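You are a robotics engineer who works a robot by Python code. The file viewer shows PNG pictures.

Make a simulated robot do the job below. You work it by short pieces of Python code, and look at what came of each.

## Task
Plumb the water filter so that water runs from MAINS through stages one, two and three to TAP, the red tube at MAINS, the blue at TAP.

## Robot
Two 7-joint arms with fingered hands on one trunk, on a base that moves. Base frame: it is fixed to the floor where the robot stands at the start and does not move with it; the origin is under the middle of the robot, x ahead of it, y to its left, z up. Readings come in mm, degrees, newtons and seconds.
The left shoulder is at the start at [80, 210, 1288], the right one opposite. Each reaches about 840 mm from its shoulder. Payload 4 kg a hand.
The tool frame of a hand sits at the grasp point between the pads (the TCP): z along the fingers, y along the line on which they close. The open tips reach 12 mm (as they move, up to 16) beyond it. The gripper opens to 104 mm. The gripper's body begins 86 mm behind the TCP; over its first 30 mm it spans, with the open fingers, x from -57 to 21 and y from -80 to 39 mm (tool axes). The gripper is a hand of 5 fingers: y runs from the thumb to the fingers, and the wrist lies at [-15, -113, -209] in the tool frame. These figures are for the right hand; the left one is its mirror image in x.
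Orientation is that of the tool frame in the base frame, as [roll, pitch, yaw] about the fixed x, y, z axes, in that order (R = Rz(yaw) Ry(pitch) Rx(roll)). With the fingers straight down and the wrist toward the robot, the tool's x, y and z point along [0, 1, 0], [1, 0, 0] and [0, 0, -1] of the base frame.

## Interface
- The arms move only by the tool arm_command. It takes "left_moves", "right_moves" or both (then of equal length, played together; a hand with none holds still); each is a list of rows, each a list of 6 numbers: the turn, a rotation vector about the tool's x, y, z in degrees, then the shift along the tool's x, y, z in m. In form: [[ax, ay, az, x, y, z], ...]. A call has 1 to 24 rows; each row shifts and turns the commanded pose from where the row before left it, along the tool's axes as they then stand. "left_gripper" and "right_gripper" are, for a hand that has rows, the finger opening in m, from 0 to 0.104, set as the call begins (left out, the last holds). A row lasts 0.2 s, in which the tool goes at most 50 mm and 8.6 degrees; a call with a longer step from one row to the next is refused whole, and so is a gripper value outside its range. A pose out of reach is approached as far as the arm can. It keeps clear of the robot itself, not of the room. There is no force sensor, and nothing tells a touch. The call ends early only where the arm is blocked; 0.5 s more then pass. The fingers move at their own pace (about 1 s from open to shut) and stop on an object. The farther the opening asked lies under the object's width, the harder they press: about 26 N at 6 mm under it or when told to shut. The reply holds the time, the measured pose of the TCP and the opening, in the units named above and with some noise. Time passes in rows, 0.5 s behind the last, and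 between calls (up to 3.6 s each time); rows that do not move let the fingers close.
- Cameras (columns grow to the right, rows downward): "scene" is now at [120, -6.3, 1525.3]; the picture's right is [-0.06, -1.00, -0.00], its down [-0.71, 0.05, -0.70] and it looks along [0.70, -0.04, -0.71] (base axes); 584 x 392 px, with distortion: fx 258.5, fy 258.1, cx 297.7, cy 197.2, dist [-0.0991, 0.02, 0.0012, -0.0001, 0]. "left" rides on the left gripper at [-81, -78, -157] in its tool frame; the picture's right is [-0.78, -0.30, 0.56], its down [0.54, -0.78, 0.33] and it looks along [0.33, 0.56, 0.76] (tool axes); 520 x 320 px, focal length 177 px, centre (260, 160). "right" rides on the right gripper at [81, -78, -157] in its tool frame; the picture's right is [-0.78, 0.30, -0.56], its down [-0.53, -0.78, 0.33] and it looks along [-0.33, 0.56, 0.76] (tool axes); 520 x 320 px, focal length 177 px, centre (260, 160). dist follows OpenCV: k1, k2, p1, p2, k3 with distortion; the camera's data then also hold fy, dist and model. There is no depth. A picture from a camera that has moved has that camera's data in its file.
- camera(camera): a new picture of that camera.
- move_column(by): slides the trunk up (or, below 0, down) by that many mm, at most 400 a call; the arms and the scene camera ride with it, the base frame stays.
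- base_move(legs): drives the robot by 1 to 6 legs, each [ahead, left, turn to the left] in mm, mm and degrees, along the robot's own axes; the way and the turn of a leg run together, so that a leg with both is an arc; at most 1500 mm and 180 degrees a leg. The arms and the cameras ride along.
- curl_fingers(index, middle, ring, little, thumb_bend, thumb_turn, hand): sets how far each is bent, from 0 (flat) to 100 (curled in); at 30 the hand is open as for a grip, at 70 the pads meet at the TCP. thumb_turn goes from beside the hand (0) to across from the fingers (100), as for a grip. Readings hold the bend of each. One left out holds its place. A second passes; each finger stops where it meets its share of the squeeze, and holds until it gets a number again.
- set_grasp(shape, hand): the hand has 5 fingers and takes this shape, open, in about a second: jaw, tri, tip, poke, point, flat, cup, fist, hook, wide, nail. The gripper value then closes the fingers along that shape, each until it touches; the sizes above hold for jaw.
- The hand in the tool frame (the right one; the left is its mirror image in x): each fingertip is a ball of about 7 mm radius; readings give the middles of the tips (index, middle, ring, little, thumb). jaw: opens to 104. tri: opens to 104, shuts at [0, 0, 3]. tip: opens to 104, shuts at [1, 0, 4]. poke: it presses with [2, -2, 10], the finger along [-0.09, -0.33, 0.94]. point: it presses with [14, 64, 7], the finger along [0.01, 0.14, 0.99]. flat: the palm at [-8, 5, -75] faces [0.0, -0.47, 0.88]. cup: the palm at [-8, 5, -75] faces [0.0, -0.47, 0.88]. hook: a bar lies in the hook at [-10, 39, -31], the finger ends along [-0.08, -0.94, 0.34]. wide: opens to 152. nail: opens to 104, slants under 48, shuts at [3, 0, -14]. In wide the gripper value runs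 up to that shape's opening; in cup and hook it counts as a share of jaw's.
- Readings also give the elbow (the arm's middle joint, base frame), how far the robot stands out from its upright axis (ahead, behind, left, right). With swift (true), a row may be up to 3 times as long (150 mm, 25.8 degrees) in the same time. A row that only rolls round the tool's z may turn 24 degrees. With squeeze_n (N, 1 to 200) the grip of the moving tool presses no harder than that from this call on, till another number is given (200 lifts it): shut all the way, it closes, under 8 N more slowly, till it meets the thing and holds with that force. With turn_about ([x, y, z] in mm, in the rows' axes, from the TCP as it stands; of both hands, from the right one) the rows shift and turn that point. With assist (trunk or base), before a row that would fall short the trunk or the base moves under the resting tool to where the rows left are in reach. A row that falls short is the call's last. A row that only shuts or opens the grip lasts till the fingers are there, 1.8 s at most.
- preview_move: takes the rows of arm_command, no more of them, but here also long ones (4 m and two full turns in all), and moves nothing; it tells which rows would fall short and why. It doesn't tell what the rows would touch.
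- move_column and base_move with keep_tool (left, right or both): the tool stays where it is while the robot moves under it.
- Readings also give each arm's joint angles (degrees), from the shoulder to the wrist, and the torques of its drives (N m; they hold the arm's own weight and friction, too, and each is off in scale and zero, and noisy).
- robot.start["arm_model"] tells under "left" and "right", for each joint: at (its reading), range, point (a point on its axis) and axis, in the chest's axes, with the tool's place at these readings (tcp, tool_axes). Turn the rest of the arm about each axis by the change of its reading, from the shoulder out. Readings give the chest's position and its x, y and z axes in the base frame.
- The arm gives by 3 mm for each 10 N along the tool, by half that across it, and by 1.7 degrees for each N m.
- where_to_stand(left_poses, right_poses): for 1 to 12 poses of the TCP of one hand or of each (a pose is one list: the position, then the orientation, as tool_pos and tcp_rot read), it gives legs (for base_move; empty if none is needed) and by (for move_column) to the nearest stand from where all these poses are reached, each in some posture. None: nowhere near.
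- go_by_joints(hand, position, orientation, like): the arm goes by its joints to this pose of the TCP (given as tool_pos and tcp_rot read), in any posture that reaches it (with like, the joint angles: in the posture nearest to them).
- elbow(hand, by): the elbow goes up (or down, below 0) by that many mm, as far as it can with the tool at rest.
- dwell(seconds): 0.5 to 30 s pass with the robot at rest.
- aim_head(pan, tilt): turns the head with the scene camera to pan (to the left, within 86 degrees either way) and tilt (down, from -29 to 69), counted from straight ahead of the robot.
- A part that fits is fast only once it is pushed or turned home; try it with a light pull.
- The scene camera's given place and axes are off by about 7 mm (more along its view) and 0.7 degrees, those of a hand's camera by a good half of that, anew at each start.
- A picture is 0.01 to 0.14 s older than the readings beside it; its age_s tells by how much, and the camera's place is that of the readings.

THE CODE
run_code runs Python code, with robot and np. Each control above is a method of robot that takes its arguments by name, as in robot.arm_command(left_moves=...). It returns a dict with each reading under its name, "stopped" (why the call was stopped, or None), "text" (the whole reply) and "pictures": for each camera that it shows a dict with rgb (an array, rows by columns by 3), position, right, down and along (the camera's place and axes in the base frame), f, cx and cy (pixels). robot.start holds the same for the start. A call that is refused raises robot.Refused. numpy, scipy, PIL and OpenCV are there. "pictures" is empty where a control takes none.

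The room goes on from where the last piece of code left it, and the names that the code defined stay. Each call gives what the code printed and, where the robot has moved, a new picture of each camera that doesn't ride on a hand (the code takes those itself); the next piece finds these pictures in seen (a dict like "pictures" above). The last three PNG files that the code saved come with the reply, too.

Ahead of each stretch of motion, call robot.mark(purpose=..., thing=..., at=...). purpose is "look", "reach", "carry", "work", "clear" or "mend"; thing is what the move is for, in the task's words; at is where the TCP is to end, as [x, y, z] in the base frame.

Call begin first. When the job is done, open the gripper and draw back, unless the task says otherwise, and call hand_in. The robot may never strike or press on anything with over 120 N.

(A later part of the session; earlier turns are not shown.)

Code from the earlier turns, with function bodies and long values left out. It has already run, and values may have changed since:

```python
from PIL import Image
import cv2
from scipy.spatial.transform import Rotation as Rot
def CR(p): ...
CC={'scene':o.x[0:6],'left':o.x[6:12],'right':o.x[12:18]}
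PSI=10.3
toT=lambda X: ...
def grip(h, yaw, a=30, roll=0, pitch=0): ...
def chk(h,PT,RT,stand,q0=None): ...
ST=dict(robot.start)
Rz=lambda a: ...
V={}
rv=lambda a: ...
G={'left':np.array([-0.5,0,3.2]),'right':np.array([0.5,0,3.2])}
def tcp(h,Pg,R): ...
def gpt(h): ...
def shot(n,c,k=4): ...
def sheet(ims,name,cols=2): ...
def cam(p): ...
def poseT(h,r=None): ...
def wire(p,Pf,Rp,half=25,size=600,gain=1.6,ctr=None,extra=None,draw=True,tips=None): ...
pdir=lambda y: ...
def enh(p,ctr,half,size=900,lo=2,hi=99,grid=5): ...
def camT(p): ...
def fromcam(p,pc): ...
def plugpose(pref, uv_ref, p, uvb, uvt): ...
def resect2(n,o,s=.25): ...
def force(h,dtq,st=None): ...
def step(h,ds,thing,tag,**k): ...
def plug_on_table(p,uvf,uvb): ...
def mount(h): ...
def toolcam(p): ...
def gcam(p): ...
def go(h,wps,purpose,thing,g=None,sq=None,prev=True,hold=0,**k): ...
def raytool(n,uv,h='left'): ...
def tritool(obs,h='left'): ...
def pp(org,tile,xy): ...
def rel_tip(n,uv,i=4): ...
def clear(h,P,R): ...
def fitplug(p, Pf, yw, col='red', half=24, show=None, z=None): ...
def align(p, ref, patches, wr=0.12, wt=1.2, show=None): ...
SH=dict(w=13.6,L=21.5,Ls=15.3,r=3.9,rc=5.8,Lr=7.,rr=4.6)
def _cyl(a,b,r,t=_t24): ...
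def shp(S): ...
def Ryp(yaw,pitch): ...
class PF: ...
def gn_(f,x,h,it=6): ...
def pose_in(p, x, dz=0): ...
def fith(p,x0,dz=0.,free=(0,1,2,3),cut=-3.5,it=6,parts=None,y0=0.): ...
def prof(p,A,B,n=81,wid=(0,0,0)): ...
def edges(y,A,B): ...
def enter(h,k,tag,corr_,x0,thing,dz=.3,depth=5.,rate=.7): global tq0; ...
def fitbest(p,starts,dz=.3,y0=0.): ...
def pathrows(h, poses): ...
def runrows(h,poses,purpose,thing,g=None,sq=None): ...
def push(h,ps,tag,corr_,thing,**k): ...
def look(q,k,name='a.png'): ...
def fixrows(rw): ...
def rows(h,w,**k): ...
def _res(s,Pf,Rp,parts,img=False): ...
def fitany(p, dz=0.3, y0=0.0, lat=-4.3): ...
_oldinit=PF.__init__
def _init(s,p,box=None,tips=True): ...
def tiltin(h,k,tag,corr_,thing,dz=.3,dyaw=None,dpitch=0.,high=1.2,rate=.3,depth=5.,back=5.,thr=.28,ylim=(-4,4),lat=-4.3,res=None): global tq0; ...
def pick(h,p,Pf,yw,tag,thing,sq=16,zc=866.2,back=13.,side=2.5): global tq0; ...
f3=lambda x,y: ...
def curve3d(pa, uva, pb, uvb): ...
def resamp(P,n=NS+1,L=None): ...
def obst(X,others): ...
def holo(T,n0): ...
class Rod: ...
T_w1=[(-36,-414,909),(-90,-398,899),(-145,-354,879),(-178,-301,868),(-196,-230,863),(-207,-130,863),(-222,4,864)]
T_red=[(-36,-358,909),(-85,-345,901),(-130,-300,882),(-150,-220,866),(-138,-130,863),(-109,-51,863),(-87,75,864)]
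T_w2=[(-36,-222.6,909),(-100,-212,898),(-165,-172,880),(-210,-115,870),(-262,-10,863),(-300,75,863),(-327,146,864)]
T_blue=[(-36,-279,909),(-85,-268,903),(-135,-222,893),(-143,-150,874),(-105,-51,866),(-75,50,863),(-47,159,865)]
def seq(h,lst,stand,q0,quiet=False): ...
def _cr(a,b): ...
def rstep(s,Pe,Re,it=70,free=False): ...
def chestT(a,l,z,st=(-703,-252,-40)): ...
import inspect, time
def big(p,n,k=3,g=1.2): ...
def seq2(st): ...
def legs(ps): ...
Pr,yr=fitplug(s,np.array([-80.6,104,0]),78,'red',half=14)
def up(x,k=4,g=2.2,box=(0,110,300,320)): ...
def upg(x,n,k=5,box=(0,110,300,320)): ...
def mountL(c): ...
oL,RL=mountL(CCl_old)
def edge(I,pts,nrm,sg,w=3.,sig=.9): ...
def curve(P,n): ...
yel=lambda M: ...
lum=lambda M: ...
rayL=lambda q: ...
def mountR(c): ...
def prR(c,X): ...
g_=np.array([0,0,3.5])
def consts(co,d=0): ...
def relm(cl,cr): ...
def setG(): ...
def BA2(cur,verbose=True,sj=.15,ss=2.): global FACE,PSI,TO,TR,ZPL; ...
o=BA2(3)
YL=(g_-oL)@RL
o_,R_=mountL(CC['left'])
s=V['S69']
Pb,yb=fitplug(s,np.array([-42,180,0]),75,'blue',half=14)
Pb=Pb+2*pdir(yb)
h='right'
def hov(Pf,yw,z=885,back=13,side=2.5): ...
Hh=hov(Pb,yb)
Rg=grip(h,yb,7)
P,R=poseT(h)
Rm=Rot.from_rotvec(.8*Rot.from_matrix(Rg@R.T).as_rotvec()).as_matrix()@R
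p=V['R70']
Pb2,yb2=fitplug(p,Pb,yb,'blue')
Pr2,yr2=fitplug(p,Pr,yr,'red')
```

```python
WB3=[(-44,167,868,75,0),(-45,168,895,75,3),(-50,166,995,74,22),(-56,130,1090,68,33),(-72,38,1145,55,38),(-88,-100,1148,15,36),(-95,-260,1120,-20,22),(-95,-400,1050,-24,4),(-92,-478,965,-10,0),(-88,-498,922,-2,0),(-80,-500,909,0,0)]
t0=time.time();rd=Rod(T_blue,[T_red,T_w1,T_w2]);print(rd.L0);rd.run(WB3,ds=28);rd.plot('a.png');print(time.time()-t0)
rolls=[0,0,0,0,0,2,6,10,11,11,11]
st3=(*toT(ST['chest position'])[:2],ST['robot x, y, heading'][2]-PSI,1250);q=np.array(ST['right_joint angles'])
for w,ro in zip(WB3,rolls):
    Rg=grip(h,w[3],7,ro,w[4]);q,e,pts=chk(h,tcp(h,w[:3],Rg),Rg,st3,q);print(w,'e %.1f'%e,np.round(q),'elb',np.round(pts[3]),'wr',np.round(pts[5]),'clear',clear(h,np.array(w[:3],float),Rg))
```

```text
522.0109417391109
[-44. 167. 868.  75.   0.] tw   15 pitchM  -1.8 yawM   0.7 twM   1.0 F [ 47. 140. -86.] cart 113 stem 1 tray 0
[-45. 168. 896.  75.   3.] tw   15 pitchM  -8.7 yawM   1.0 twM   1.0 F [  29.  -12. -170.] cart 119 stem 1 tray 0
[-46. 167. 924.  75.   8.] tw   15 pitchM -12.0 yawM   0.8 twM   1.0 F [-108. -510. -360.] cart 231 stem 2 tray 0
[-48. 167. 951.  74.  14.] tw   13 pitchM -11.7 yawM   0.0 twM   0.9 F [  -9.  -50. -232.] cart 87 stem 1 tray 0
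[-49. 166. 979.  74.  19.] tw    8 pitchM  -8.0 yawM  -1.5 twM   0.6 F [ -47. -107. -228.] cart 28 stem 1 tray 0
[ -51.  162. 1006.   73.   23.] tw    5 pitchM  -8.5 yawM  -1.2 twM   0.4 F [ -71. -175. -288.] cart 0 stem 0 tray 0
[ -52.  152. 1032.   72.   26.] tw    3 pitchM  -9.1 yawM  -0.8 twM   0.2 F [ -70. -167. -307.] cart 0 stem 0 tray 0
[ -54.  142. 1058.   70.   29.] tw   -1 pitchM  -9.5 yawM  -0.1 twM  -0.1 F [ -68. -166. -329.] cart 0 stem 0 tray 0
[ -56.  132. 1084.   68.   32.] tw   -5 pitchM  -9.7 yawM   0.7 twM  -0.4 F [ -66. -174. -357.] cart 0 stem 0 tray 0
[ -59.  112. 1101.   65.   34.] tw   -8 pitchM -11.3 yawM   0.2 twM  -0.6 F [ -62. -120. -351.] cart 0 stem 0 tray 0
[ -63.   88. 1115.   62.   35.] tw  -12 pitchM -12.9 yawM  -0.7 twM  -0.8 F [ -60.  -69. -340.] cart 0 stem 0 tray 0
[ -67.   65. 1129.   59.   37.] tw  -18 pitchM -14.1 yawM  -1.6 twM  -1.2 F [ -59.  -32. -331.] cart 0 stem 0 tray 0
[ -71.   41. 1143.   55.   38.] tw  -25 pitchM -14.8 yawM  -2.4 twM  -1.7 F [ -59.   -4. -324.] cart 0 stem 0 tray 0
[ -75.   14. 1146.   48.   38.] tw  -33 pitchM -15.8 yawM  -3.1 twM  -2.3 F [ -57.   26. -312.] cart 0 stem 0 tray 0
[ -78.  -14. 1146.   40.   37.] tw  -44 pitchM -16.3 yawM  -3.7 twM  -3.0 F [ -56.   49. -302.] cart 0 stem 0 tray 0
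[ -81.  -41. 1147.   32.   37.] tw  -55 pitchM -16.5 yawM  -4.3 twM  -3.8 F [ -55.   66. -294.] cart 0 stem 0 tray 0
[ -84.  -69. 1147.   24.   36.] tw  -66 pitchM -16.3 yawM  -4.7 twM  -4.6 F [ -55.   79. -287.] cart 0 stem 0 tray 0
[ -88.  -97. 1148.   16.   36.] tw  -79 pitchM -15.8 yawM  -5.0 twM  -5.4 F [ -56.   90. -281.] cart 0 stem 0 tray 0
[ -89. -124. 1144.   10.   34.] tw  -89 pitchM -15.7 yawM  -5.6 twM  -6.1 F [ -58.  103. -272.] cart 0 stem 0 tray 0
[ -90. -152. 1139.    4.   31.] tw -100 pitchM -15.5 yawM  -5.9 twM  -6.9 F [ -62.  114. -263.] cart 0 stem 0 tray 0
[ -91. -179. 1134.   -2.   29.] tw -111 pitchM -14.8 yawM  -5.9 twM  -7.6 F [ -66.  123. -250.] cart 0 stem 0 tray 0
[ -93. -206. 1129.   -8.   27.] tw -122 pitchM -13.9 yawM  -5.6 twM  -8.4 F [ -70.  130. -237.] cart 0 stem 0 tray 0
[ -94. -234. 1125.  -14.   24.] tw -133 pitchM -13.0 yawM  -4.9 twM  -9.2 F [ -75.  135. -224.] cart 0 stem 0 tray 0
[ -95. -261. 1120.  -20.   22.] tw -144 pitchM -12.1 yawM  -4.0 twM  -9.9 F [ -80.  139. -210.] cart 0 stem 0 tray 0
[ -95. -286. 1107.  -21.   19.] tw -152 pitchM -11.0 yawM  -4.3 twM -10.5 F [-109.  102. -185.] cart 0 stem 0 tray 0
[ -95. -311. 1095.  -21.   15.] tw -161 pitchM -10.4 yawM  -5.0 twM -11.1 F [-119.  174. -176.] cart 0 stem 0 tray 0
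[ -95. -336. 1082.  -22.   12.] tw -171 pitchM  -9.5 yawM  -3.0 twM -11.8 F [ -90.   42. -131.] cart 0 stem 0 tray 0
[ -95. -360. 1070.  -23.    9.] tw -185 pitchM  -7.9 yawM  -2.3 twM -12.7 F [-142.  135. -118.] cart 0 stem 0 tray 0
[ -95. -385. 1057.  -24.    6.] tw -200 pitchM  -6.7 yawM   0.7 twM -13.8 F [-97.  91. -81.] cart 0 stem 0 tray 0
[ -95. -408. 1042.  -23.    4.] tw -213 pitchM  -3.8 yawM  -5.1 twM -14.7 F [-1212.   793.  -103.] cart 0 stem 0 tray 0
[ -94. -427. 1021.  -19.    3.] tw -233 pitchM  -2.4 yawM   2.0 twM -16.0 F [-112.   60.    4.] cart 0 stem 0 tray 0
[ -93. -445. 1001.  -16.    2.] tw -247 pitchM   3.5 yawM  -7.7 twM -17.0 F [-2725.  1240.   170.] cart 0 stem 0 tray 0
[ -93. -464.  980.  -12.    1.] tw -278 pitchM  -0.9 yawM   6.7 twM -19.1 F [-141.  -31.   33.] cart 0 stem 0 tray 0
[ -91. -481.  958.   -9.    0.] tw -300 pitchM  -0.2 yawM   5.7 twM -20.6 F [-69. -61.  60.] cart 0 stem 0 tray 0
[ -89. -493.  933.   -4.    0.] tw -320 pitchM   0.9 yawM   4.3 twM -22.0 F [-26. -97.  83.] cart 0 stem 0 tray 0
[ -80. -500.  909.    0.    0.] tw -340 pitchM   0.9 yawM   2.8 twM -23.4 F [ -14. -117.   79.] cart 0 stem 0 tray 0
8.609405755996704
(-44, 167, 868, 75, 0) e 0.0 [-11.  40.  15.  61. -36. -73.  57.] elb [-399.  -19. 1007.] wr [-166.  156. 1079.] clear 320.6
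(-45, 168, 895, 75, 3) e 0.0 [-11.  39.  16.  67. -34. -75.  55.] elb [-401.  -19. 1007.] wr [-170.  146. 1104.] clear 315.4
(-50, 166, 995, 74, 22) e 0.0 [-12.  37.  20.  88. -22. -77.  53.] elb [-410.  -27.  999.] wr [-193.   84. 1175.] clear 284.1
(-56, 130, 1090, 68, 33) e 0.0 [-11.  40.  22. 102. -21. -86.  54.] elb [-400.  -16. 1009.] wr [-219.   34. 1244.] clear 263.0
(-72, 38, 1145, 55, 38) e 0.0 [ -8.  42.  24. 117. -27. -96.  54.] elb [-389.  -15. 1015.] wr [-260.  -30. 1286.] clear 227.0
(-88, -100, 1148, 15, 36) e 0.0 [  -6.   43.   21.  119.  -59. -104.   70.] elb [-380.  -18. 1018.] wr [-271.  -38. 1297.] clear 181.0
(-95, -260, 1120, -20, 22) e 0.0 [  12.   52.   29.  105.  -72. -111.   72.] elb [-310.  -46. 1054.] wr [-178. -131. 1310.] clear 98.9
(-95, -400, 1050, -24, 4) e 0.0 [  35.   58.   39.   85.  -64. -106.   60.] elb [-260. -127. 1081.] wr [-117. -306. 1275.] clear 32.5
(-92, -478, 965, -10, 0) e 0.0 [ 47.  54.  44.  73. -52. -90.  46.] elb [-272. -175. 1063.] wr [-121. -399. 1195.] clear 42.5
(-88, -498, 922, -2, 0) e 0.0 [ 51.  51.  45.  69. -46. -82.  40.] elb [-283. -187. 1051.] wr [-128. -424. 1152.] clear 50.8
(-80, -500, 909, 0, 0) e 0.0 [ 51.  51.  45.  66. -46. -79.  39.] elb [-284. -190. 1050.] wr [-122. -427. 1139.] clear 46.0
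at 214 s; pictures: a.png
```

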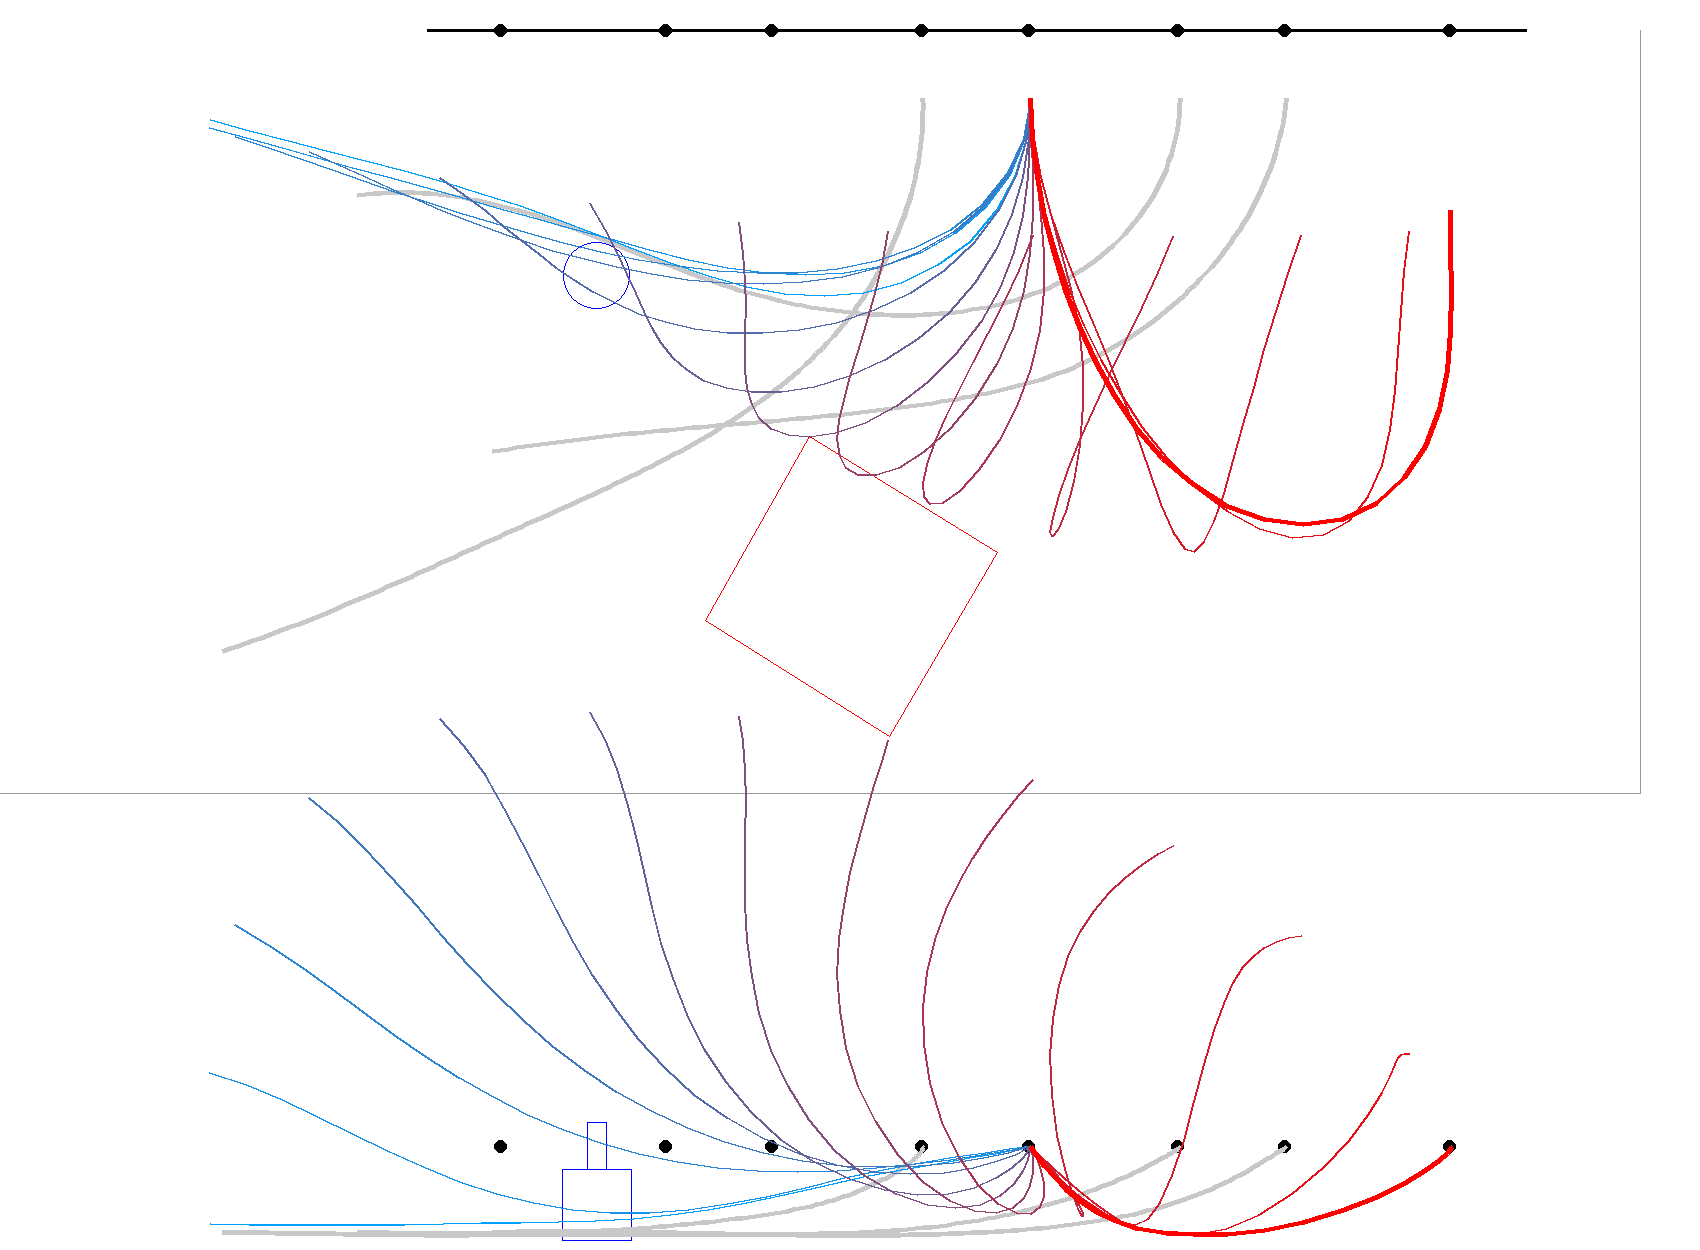

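```python
for name,Wt,ro_ in [('steep',[(-44,167,868,75,0),(-45,168,895,75,5),(-48,166,990,74,30),(-52,128,1085,68,48),(-60,36,1150,58,60),(-68,-100,1165,25,62),(-75,-255,1140,-15,48),(-85,-395,1065,-24,18),(-90,-478,968,-10,2),(-88,-498,922,-2,0),(-84,-500,909,0,0)],[0,0,0,0,0,2,6,10,11,11,11])]:
    q=np.array(ST['right_joint angles'])
    for w,ro in zip(Wt,ro_):
        Rg=grip(h,w[3],7,ro,w[4]);q,e,pts=chk(h,tcp(h,w[:3],Rg),Rg,st3,q);print(w,'e %.1f'%e,np.round(q),'elb',np.round(pts[3]),'wr',np.round(pts[5]),'clear',clear(h,np.array(w[:3],float),Rg))
    rd=Rod(T_blue,[T_red,T_w1,T_w2]);rd.run(Wt,ds=45);rd.plot('a.png',2)
```

```text
(-44, 167, 868, 75, 0) e 0.0 [-11.  40.  15.  61. -36. -73.  57.] elb [-399.  -19. 1007.] wr [-166.  156. 1079.] clear 320.6
(-45, 168, 895, 75, 5) e 0.0 [-11.  38.  16.  69. -32. -74.  55.] elb [-404.  -23. 1003.] wr [-172.  139. 1102.] clear 311.2
(-48, 166, 990, 74, 30) e 0.0 [-11.  31.  21.  91. -16. -70.  55.] elb [-424.  -46.  985.] wr [-198.   61. 1152.] clear 271.8
(-52, 128, 1085, 68, 48) e 0.0 [-10.  29.  26. 107.  -8. -70.  60.] elb [-430.  -55.  979.] wr [-228.   -1. 1195.] clear 240.5
(-60, 36, 1150, 58, 60) e 0.0 [ -7.  25.  32. 122.  -3. -72.  64.] elb [-437.  -71.  972.] wr [-266.  -76. 1219.] clear 218.6
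(-68, -100, 1165, 25, 62) e 0.0 [-10.  22.  34. 130. -33. -75.  83.] elb [-451.  -77.  967.] wr [-304.  -91. 1229.] clear 227.5
(-75, -255, 1140, -15, 48) e 0.0 [  1.  38.  35. 118. -63. -88.  87.] elb [-381.  -43. 1003.] wr [-238. -116. 1257.] clear 161.9
(-85, -395, 1065, -24, 18) e 0.0 [ 28.  54.  43.  96. -61. -97.  64.] elb [-279.  -98. 1064.] wr [-155. -280. 1269.] clear 72.9
(-90, -478, 968, -10, 2) e 0.0 [ 45.  55.  47.  75. -53. -88.  46.] elb [-269. -167. 1066.] wr [-127. -398. 1196.] clear 45.6
(-88, -498, 922, -2, 0) e 0.0 [ 50.  52.  48.  69. -48. -81.  39.] elb [-279. -183. 1055.] wr [-128. -424. 1152.] clear 50.8
(-84, -500, 909, 0, 0) e 0.0 [ 50.  51.  48.  67. -47. -79.  38.] elb [-282. -185. 1052.] wr [-126. -427. 1139.] clear 48.9
[-44. 167. 868.  75.   0.] tw   15 pitchM  -1.8 yawM   0.7 twM   1.0 F [ 47. 140. -86.] cart 113 stem 1 tray 0
[-46. 168. 913.  75.  10.] tw   15 pitchM  -8.2 yawM   0.8 twM   1.0 F [  21.  -28. -179.] cart 109 stem 1 tray 0
[-47. 167. 957.  74.  21.] tw   12 pitchM  -7.6 yawM  -0.1 twM   0.8 F [ -25. -102. -231.] cart 61 stem 1 tray 0
[ -48.  162. 1001.   73.   32.] tw    7 pitchM  -3.2 yawM  -0.7 twM   0.5 F [ -64. -179. -267.] cart 0 stem 0 tray 0
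[ -50.  145. 1042.   71.   40.] tw    2 pitchM  -2.5 yawM  -0.4 twM   0.2 F [ -70. -168. -296.] cart 0 stem 0 tray 0
[ -52.  128. 1084.   68.   48.] tw   -3 pitchM  -0.8 yawM   0.8 twM  -0.2 F [ -71. -192. -341.] cart 0 stem 0 tray 0
[ -55.   93. 1110.   64.   53.] tw   -6 pitchM  -2.9 yawM  -0.8 twM  -0.4 F [ -68.  -98. -324.] cart 0 stem 0 tray 0
[ -58.   56. 1136.   60.   57.] tw  -10 pitchM  -4.1 yawM  -2.2 twM  -0.7 F [ -68.  -45. -320.] cart 0 stem 0 tray 0
[ -61.   16. 1152.   53.   60.] tw  -17 pitchM  -5.5 yawM  -3.8 twM  -1.2 F [ -67.    6. -306.] cart 0 stem 0 tray 0
[ -64.  -28. 1157.   42.   61.] tw  -28 pitchM  -6.7 yawM  -5.8 twM  -1.9 F [ -67.   52. -289.] cart 0 stem 0 tray 0
[ -66.  -72. 1162.   32.   62.] tw  -40 pitchM  -7.1 yawM  -7.7 twM  -2.8 F [ -67.   87. -280.] cart 0 stem 0 tray 0
[ -69. -117. 1162.   21.   61.] tw  -55 pitchM  -6.9 yawM  -9.8 twM  -3.8 F [ -67.  118. -268.] cart 0 stem 0 tray 0
[ -71. -161. 1155.    9.   57.] tw  -73 pitchM  -6.2 yawM -11.6 twM  -5.0 F [ -56.  148. -227.] cart 0 stem 0 tray 0
[ -73. -205. 1148.   -2.   53.] tw  -92 pitchM  -4.7 yawM -13.0 twM  -6.3 F [ -63.  177. -203.] cart 0 stem 0 tray 0
[ -75. -249. 1141.  -13.   49.] tw -115 pitchM  -1.7 yawM -10.9 twM  -7.9 F [ -88.  172. -199.] cart 0 stem 0 tray 0
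[ -77. -289. 1122.  -17.   41.] tw -133 pitchM  -1.1 yawM -10.5 twM  -9.1 F [ -97.  177. -163.] cart 0 stem 0 tray 0
[ -80. -328. 1101.  -20.   32.] tw -157 pitchM   0.1 yawM  -7.9 twM -10.8 F [-203.  196. -176.] cart 0 stem 0 tray 0
[ -83. -367. 1080.  -22.   24.] tw -182 pitchM   0.0 yawM  -6.0 twM -12.5 F [-141.  180. -104.] cart 0 stem 0 tray 0
[ -86. -403. 1055.  -23.   16.] tw -207 pitchM   0.6 yawM  -3.0 twM -14.2 F [-150.  119.  -44.] cart 0 stem 0 tray 0
[ -87. -433. 1021.  -18.   11.] tw -235 pitchM   2.3 yawM  -1.9 twM -16.2 F [-30.  37.  35.] cart 0 stem 0 tray 0
[ -89. -462.  987.  -13.    5.] tw -259 pitchM   3.6 yawM  -8.0 twM -17.8 F [225.  41. 103.] cart 0 stem 0 tray 0
[ -89. -486.  950.   -7.    1.] tw -315 pitchM  -1.8 yawM   3.7 twM -21.6 F [-76. -60.  40.] cart 0 stem 0 tray 0
[ -84. -500.  909.   -0.    0.] tw -343 pitchM  -1.4 yawM   0.5 twM -23.6 F [-34. -91.  59.] cart 0 stem 0 tray 0
at 214 s; pictures: a.png
```

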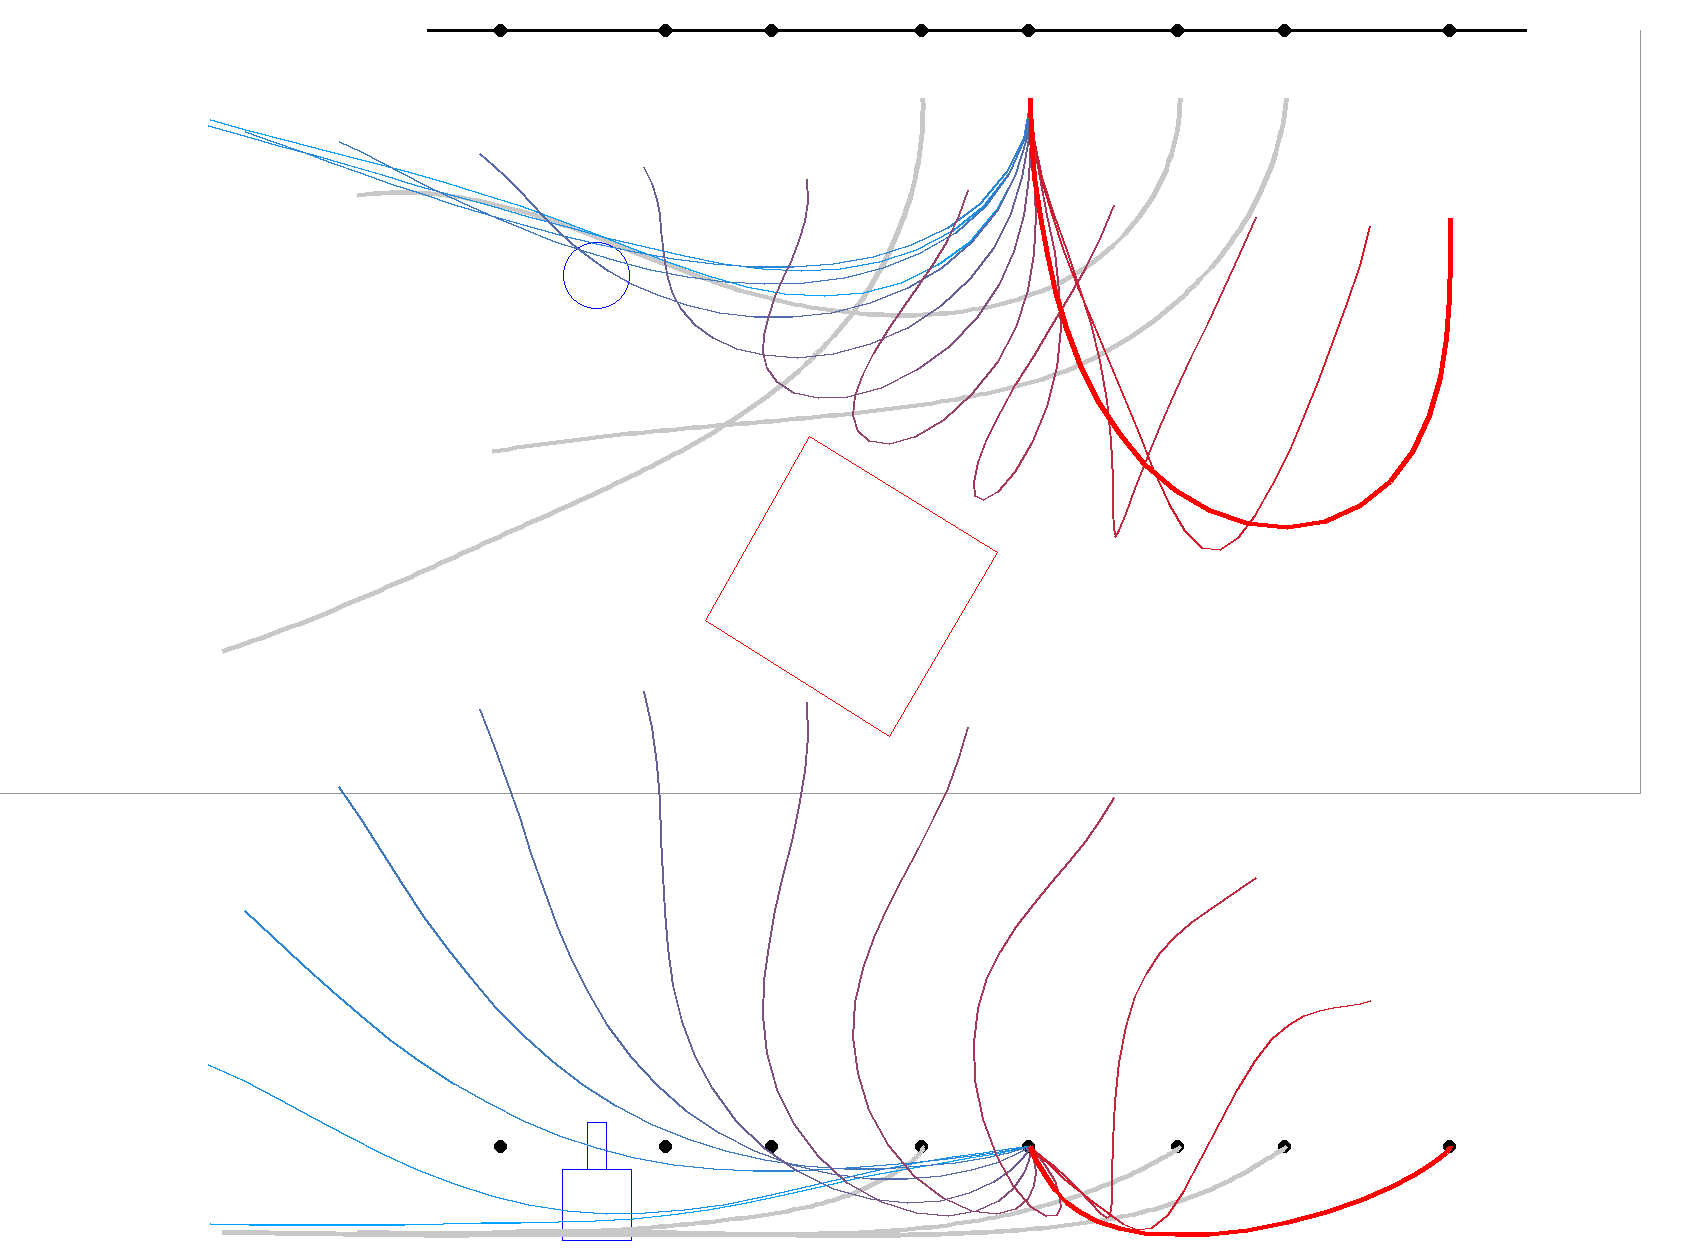

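```python
Wt=[(-44,167,868,75,0),(-45,168,895,75,6),(-48,166,990,74,31),(-52,128,1085,68,47),(-60,36,1150,50,58),(-68,-100,1165,6,58),(-75,-255,1140,-28,44),(-85,-395,1065,-28,18),(-90,-478,968,-10,2),(-88,-500,922,-2,0),(-84,-503,909,0,0)];ro_=[0,0,0,0,0,2,6,10,11,11,11]
q=np.array(ST['right_joint angles'])
for w,ro in zip(Wt,ro_):
    Rg=grip(h,w[3],7,ro,w[4]);q,e,pts=chk(h,tcp(h,w[:3],Rg),Rg,st3,q);print(w,'e %.1f'%e,np.round(q),'elb',np.round(pts[3]),'wr',np.round(pts[5]),'clear',clear(h,np.array(w[:3],float),Rg))
rd=Rod(T_blue,[T_red,T_w1,T_w2]);rd.run(Wt,ds=45)
wb=[(np.array(w[:3],float),grip(h,w[3],7,ro,w[4]),sp) for w,ro,sp in zip(Wt,ro_,[10,14,38,48,48,48,48,48,42,28,14])]
w=[(tcp(h,x[0],x[1]),)+tuple(x[1:]) for x in wb[1:]]
print(len(rows(h,w,wmax=8.3)));print(robot.preview_move(right_moves=rows(h,w,n=24))['text'])
for u in(-84,-70,-50,-30,-15):
    for a in(8,0): print(u,a,clear(h,np.array([u,-503,908.]),grip(h,0,a,11)),end='; ')
```

```text
(-44, 167, 868, 75, 0) e 0.0 [-11.  40.  15.  61. -36. -73.  57.] elb [-399.  -19. 1007.] wr [-166.  156. 1079.] clear 320.6
(-45, 168, 895, 75, 6) e 0.0 [-11.  38.  16.  69. -32. -73.  55.] elb [-406.  -25. 1001.] wr [-173.  136. 1101.] clear 309.1
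(-48, 166, 990, 74, 31) e 0.0 [-11.  31.  21.  91. -15. -69.  55.] elb [-425.  -49.  983.] wr [-199.   58. 1150.] clear 270.6
(-52, 128, 1085, 68, 47) e 0.0 [-10.  30.  25. 107.  -9. -71.  60.] elb [-428.  -52.  981.] wr [-228.    1. 1198.] clear 241.5
(-60, 36, 1150, 50, 58) e 0.0 [-12.  27.  29. 122. -19. -73.  73.] elb [-441.  -60.  974.] wr [-278.  -44. 1226.] clear 231.1
(-68, -100, 1165, 6, 58) e 0.0 [-14.  31.  25. 120. -65. -85.  99.] elb [-432.  -42.  984.] wr [-283.  -14. 1243.] clear 214.9
(-75, -255, 1140, -28, 44) e 0.0 [  1.  45.  32. 108. -77. -95.  96.] elb [-358.  -27. 1025.] wr [-195.  -87. 1271.] clear 127.3
(-85, -395, 1065, -28, 18) e 0.0 [ 27.  55.  44.  94. -64. -97.  68.] elb [-277.  -93. 1069.] wr [-147. -275. 1269.] clear 69.1
(-90, -478, 968, -10, 2) e 0.0 [ 45.  55.  48.  75. -54. -88.  45.] elb [-268. -165. 1068.] wr [-127. -398. 1196.] clear 45.6
(-88, -500, 922, -2, 0) e 0.0 [ 49.  53.  49.  69. -49. -81.  38.] elb [-277. -182. 1058.] wr [-128. -426. 1152.] clear 52.1
(-84, -503, 909, 0, 0) e 0.0 [ 50.  52.  49.  67. -48. -78.  37.] elb [-279. -185. 1055.] wr [-126. -430. 1139.] clear 51.0
[-44. 167. 868.  75.   0.] tw   15 pitchM  -1.8 yawM   0.7 twM   1.0 F [ 47. 140. -86.] cart 113 stem 1 tray 0
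[-46. 168. 913.  75.  11.] tw   15 pitchM  -7.5 yawM   0.8 twM   1.0 F [  19.  -30. -175.] cart 109 stem 1 tray 0
[-47. 167. 957.  74.  22.] tw   12 pitchM  -6.9 yawM  -0.2 twM   0.8 F [ -28. -111. -231.] cart 58 stem 1 tray 0
[ -48.  162. 1001.   73.   33.] tw    7 pitchM  -2.8 yawM  -0.7 twM   0.5 F [ -64. -181. -266.] cart 0 stem 0 tray 0
[ -50.  145. 1043.   71.   40.] tw    2 pitchM  -2.6 yawM  -0.4 twM   0.2 F [ -70. -168. -297.] cart 0 stem 0 tray 0
[ -52.  128. 1084.   68.   47.] tw   -3 pitchM  -1.4 yawM   0.8 twM  -0.2 F [ -71. -189. -341.] cart 0 stem 0 tray 0
[ -55.   92. 1110.   61.   51.] tw   -9 pitchM  -3.6 yawM   0.1 twM  -0.6 F [ -65. -101. -327.] cart 0 stem 0 tray 0
[ -58.   56. 1136.   54.   56.] tw  -17 pitchM  -4.7 yawM  -0.6 twM  -1.2 F [ -63.  -51. -327.] cart 0 stem 0 tray 0
[ -61.   16. 1152.   44.   58.] tw  -28 pitchM  -6.1 yawM  -1.6 twM  -1.9 F [ -61.   -4. -317.] cart 0 stem 0 tray 0
[ -64.  -28. 1157.   29.   58.] tw  -42 pitchM  -7.3 yawM  -3.1 twM  -2.9 F [ -58.   39. -303.] cart 0 stem 0 tray 0
[ -66.  -73. 1162.   15.   58.] tw  -58 pitchM  -7.5 yawM  -4.5 twM  -4.0 F [ -55.   72. -296.] cart 0 stem 0 tray 0
[ -69. -117. 1162.    2.   56.] tw  -74 pitchM  -7.1 yawM  -6.1 twM  -5.1 F [ -55.  102. -283.] cart 0 stem 0 tray 0
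[ -71. -161. 1155.   -7.   52.] tw  -87 pitchM  -6.9 yawM  -7.9 twM  -6.0 F [ -55.  137. -271.] cart 0 stem 0 tray 0
[ -73. -205. 1148.  -17.   48.] tw -103 pitchM  -5.2 yawM  -8.1 twM  -7.1 F [ -23.  104. -165.] cart 0 stem 0 tray 0
[ -75. -249. 1141.  -27.   45.] tw -122 pitchM  -3.2 yawM  -7.2 twM  -8.4 F [ -69.  164. -219.] cart 0 stem 0 tray 0
[ -77. -289. 1122.  -28.   38.] tw -134 pitchM  -2.5 yawM  -8.0 twM  -9.2 F [ -48.  150. -145.] cart 0 stem 0 tray 0
[ -80. -329. 1101.  -28.   30.] tw -153 pitchM  -1.3 yawM  -6.3 twM -10.5 F [199. -29.  91.] cart 0 stem 0 tray 0
[ -83. -368. 1080.  -28.   23.] tw -184 pitchM  -0.0 yawM  -1.6 twM -12.6 F [-260.  207. -163.] cart 0 stem 0 tray 0
[ -86. -404. 1054.  -26.   16.] tw -199 pitchM   1.1 yawM  -8.6 twM -13.7 F [-762.  623. -259.] cart 0 stem 0 tray 0
[ -87. -433. 1021.  -20.   11.] tw -237 pitchM   4.0 yawM   3.1 twM -16.3 F [-203.  -46.   12.] cart 0 stem 0 tray 0
[ -89. -462.  987.  -13.    5.] tw -272 pitchM   1.6 yawM   3.2 twM -18.7 F [ 42. -45.  63.] cart 0 stem 0 tray 0
[ -89. -487.  950.   -7.    1.] tw -316 pitchM  -1.9 yawM   3.5 twM -21.7 F [-43. -61.  35.] cart 0 stem 0 tray 0
[ -84. -503.  909.    0.    0.] tw -344 pitchM  -2.0 yawM  -0.0 twM -23.6 F [-37. -85.  54.] cart 0 stem 0 tray 0
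31
every row is in reach
right fingertips at the last pose, as now bent (base frame): [[1080.0, -686.0, 909.0], [1062.0, -673.0, 962.0], [1045.0, -674.0, 968.0], [1033.0, -677.0, 974.0], [1071.0, -643.0, 918.0]]
-84 8 53.5; -84 0 35.2; -70 8 43.6; -70 0 27.5; -50 8 31.6; -50 0 20.3; -30 8 23.4; -30 0 18.5; -15 8 20.5; -15 0 21.0;
at 214 s; pictures: scene
```

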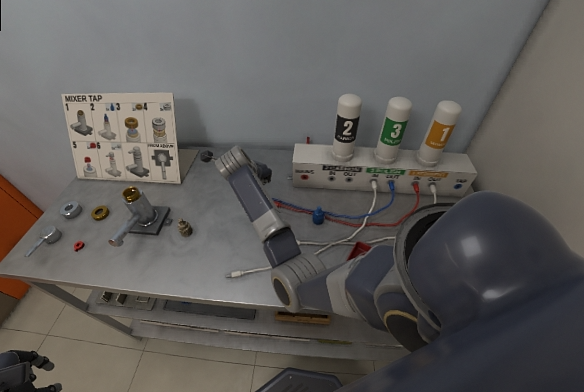

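```python
PbF=Pb2+2*pdir(yb2)
q=pick(h,V['R70'],PbF,yb2,'R71','free end of the blue tube',zc=865.7)
print(ST['right_opening'])
x,rms,sd,Pf_,R_,F=fitany(q,dz=ZPL-gcam(q)[2],y0=yb2);print(x,rms,sd,Pf_)
sheet([enh(q,(250,192),30,800),wire(q,Pf_,R_,half=30,size=800,gain=1.4,ctr=(250,192),tips='right')]+F.pair,'a.png',2)
```

```text
d [ -1.81   1.48 -18.46] dyaw 0.24311470183653228
down [-42.52 170.12 868.55] [0.35 0.08 0.29]
pinch [-42.54 170.02 868.75] moved [-0.02 -0.1   0.2 ] turn [0. 0. 0.] open 11.8 stopped None tq [0.14, 12.2, -1.02, 5.34, -0.57, 0.64, 0.01]
shut [-42.08 168.57 867.42] [[-31.92 164.13 869.25]
 [-55.65 170.99 870.26]] [[-0.4, 12.7, 3.8], [-7.7, -3.3, -57.3], [-25.5, -6.4, -64.6], [-36.9, -5.8, -70.4], [0.1, -12.0, 2.8]] [65.0, 100.0, 100.0, 100.0, 66.0, 100.0] [0.03 0.04 0.48]
11.8
[19.44  5.15 15.39 36.56] 0.4898868069191713 [0.63 0.57 1.5  1.03] [-47.13 185.53 878.88]
at 217 s; pictures: scene, a.png
```

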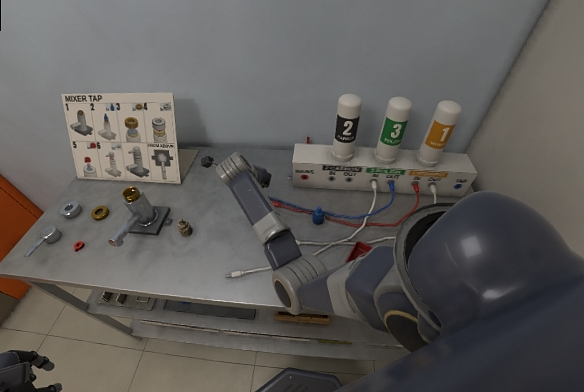

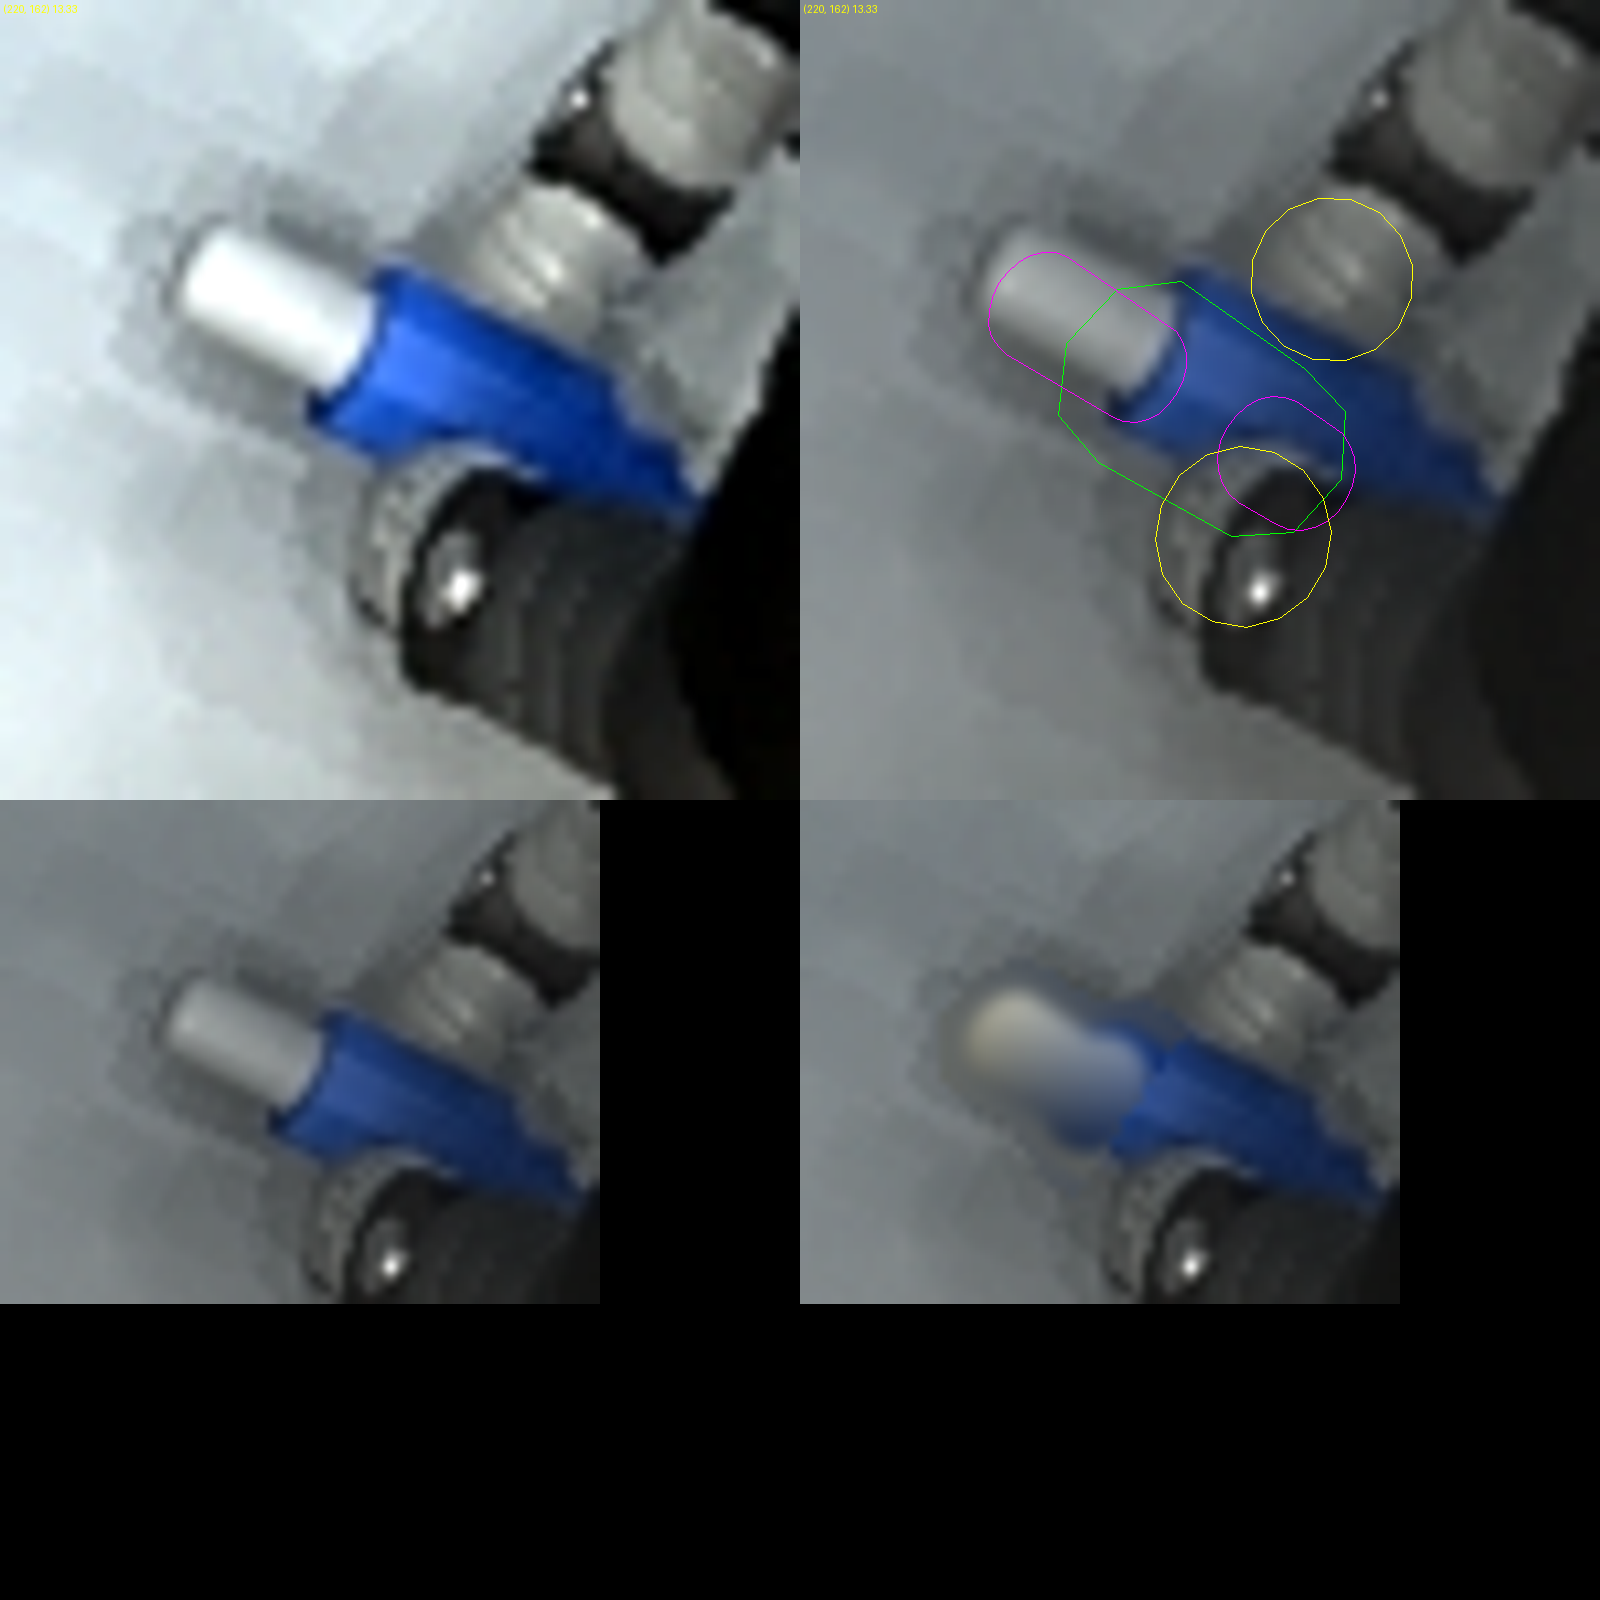

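```python
q=shot('R72',h,10);print(gcam(q),gcam(V['R71']),gcam(V['R70']))
_rend0=PF.rend
SIG={'left':.8,'right':.55}
def _init2(s,p,box=None,tips=True): _oldinit(s,p,box or((246,162,302,210) if p['cam']=='left' else(216,164,274,212)));s.h=p['cam']
PF.__init__=_init2
PF.rend=lambda s,Pf,Rp,parts,sig=None:_rend0(s,Pf,Rp,parts,sig or SIG[s.h])
def yawof(p):
    P,R=toolcam(p);a=R@np.array([-1 if p['cam']=='left' else 1,0,0]);return np.degrees(np.arctan2(a[1],a[0]))
y0=yawof(q);dz=ZPL-gcam(q)[2]
x,rms,sd,Pf_,R_,F=fith(q,[13,1.4,0,0],dz=dz,free=(0,1,2),cut=-2.8,y0=y0);print(y0,dz,x,rms,sd,Pf_,PbF)
ims=list(F.pair)
x4,rms,sd,Pf4,R4,F=fith(q,x,dz=dz,cut=-2.8,y0=y0);print(x4,rms,sd)
# the same for the left hand's grips, in their own stand's frame
def as3(n):
    p=dict(V[n]);p.pop('fit',None);p['e']=np.zeros(6);return p
for n in('L44','L54','L61'):
    p=as3(n);y0=yawof(p);dz=ZPL-gcam(p)[2];ft=np.array(p['st']['left_fingertips'])[[0,4]]
    xx,rms,sd,_,_,F=fith(p,[13,-4.3,0,0],dz=dz,free=(0,1,2),cut=-2.8,y0=y0);print(n,'dz %.1f'%dz,xx,round(rms,2),'tips mid',ft[:,1].mean()-G['left'][1],ft[:,0]);ims+=F.pair
print('right tips mid',np.array(ST['right_fingertips'])[[0,4],1].mean()-G['right'][1])
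sheet(ims,'a.png',4)
```

```text
[-42.08 168.57 867.42] [-42.08 168.57 867.42] [-42.52 166.5  884.16]
74.74336075088847 -0.12896528299143029 [11.87  1.88 -3.9   0.  ] 0.4753649620792517 [0.15 0.48 1.53] [-40.   180.28 867.3 ] [-43.35 181.18 867.3 ]
[16.65  1.33  7.18 23.58] 0.5284037969741051 [0.3  0.44 1.31 1.04]
L44 dz 0.5 [ 18.73 -11.72  16.44   0.  ] 0.38 tips mid -4.802912603686076 [-0.7  0. ]
L54 dz 1.0 [14.51 -4.68 -2.2   0.  ] 0.48 tips mid -3.902912603686076 [-2.9  0.9]
L61 dz 0.5 [12.29 -3.6  -7.08  0.  ] 0.34 tips mid -5.552912603686076 [-1.4 -1.2]
right tips mid -1.3735609192967733
at 217 s; pictures: none, as the robot has not moved
```

```python
S2=dict(w=13.3,L=19.5,Ls=15.7,r=4.25,ch=.6,Lt=3.,Lr=7.,rr=4.6)
class PG:
    def __init__(s,p,ctr=None,half=(30,25),psf=None):
        s.h=p['cam'];s.o,s.Rc=camT(p);c=cam(p);s.f=c['f'];s.c=np.array([c['cx'],c['cy']])
        ctr=ctr if ctr is not None else((244,187) if s.h=='right' else(274,186))
        s.box=b=(int(ctr[0]-half[0]),int(ctr[1]-half[1]),int(ctr[0]+half[0]),int(ctr[1]+half[1]));s.I=p['rgb'][b[1]:b[3],b[0]:b[2]].astype(float)
        s.yy,s.xx=np.mgrid[b[1]:b[3],b[0]:b[2]];s.psf=psf or PSF[s.h]
        P,R=toolcam(p);s.tips=np.array(p['st'][s.h+'_fingertips'])[[0,4]]@R.T+P;s.Rt=R
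    def uv(s,X): Xc=(X-s.o)@s.Rc;return Xc[...,:2]/Xc[...,2:]*s.f+s.c
    def layers(s,Pf,Rp,S):
        x0,y0,x1,y1=s.box;k=12;H,W=y1-y0,x1-x0;im=np.zeros((H*k,W*k),np.uint8);o=(s.o-Pf)@Rp
        def put(q,l): cv2.fillConvexPoly(im,cv2.convexHull((((s.uv(q@Rp.T+Pf)+.5-[x0,y0])*k-.5)*16).astype(np.int32)),l,8,4)
        rg=lambda x,r,t:np.c_[np.full(len(t),float(x)),r*np.cos(t),r*np.sin(t)]
        t8=np.radians(22.5+45*np.arange(9));rc=S['w']/2/np.cos(np.pi/8);tc=np.linspace(0,2*np.pi,33);a0=np.arctan2(o[2],o[1])
        def stem():
            put(np.r_[rg(0,S['r'],tc),rg(S['Ls']-S['ch'],S['r'],tc),rg(S['Ls'],S['r']-S['ch'],tc)],12)
            e=a0+np.arcsin(np.linspace(-.99,.99,6))
            for i in range(5): t=np.linspace(e[i],e[i+1],5);put(np.r_[rg(0,S['r'],t),rg(S['Ls']-S['ch'],S['r'],t)],13+i)
        def body():
            put(np.r_[rg(-S['L'],S['rr'],tc),rg(-S['L']-S['Lr']-S['Lt'],S['rr'],tc)],10);put(np.r_[rg(-S['L'],rc,t8),rg(-S['L']-S['Lt'],S['rr'],tc)],11)
            for i in range(8):
                m=(t8[i]+t8[i+1])/2
                if o[1]*np.cos(m)+o[2]*np.sin(m)>S['w']/2: put(np.r_[rg(0,rc,t8[i:i+2]),rg(-S['L'],rc,t8[i:i+2])],1+i)
            if o[0]>0: put(rg(0,rc,t8),9)
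        if o[0]>0: body();stem()
        else: stem();body()
        out={};s1,kk,s2=s.psf
        for l in np.unique(im)[1:]:
            a=cv2.resize((im==l).astype(np.float32),(W*3,H*3),interpolation=cv2.INTER_AREA);b=cv2.resize(cv2.GaussianBlur(a,(0,0),s1*3),(W,H),interpolation=cv2.INTER_AREA)
            out[l]=b*(1+kk)-kk*cv2.GaussianBlur(b,(0,0),s2) if kk else b
        return out
    def setmask(s,Pf,Rp,S,back=30,tips=True,dil=5):
        Ly=s.layers(Pf,Rp,S);a=sum(Ly.values());w=cv2.dilate((a>.4).astype(np.uint8),cv2.getStructuringElement(cv2.MORPH_ELLIPSE,(dil,dil)))>0
        A,B=s.uv(Pf),s.uv(Pf+10*Rp[:,0]);e=(B-A)/np.linalg.norm(B-A);s.al=((s.xx-A[0])*e[0]+(s.yy-A[1])*e[1]);s.ac=(-(s.xx-A[0])*e[1]+(s.yy-A[1])*e[0])
        w&=s.al>-back;s.keys=[l for l in Ly if Ly[l][w].sum()>.5]
        if tips:
            ui,ut=s.uv(s.tips);sg=np.sign(-(ut[0]-A[0])*e[1]+(ut[1]-A[1])*e[0]);at=(ut-A)@e;ct=sg*(-(ut[0]-A[0])*e[1]+(ut[1]-A[1])*e[0])
            w&=np.hypot(s.xx-ut[0],s.yy-ut[1])>9.3;w&=~((s.al<at)&(sg*s.ac>ct-9.3))
            w&=~((np.hypot(s.xx-ui[0],s.yy-ui[1])<9)&(a<.9))
        s.w=w
    def res(s,Pf,Rp,S,img=False):
        Ly=s.layers(Pf,Rp,S);z=np.zeros_like(s.al);g=1-sum(Ly.values());w=s.w;u,v=s.al/10,s.ac/10
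        st=sum(Ly.get(l,z) for l in range(12,18));bd=1-g-st
        A=np.stack([g,g*u,g*v,g*u*u,g*u*v,g*v*v,st*u,bd*u]+[Ly.get(l,z) for l in s.keys],-1);Aw=A[w]
        # neighbouring layers are tied loosely together
        T=np.zeros((len(s.keys),A.shape[-1]))
        for i,l in enumerate(s.keys):
            grp=[j for j,m in enumerate(s.keys) if (m>=12)==(l>=12)];T[i,8+np.array(grp)]=-.35/len(grp);T[i,8+i]+=.35
        co=np.linalg.solve(Aw.T@Aw+T.T@T+1e-6*np.eye(A.shape[-1]),Aw.T@s.I[w])
        if img: return np.where(w[...,None],A@co,s.I*.6)
        return ((Aw@co-s.I[w])/s.I[w].std()).ravel()
    def pair(s,Pf,Rp,S,k=10,g=1.4):
        return [Image.fromarray(np.clip(q*g,0,255).astype(np.uint8)).resize((q.shape[1]*k,q.shape[0]*k),Image.BICUBIC).crop((0,0,600,600)) for q in(s.I,s.res(Pf,Rp,S,True))]
PSF={'right':(.5,.6,1.2),'left':(.8,0,1)}
p=V['R70'];F=PG(p,(246,197))
def ps(x): return np.r_[x[:2],ZPL],Rz(x[2])
def SS(x): return dict(S2,w=x[3],L=x[4],Ls=x[5],r=x[6])
def ff(x): F.psf=(x[7],x[8],1.2);return F.res(*ps(x),SS(x))
x=np.r_[PbF[:2],yb2,13.3,19.5,15.7,4.25,.5,.6]
for i in range(3):
    F.setmask(*ps(x),SS(x),back=24);x,rms,sd=gn_(ff,x,[.25,.25,1,.3,.4,.3,.15,.05,.1],3);print(x,rms)
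print(sd);sheet(F.pair(*ps(x),SS(x)),'a.png',2)
```

```text
[-43.37 180.8   74.53  12.64  21.42  16.28   4.55   0.28  -0.44] 0.17892194317040291
[-43.32 180.78  74.56  12.78  21.39  16.3    4.64   0.28  -0.43] 0.18058184126635038
[-43.36 180.76  74.58  12.63  21.41  16.32   4.57   0.29  -0.42] 0.17929958269641744
[0.08 0.09 0.34 0.21 0.43 0.16 0.13 0.12 0.15]
at 217 s; pictures: a.png
```

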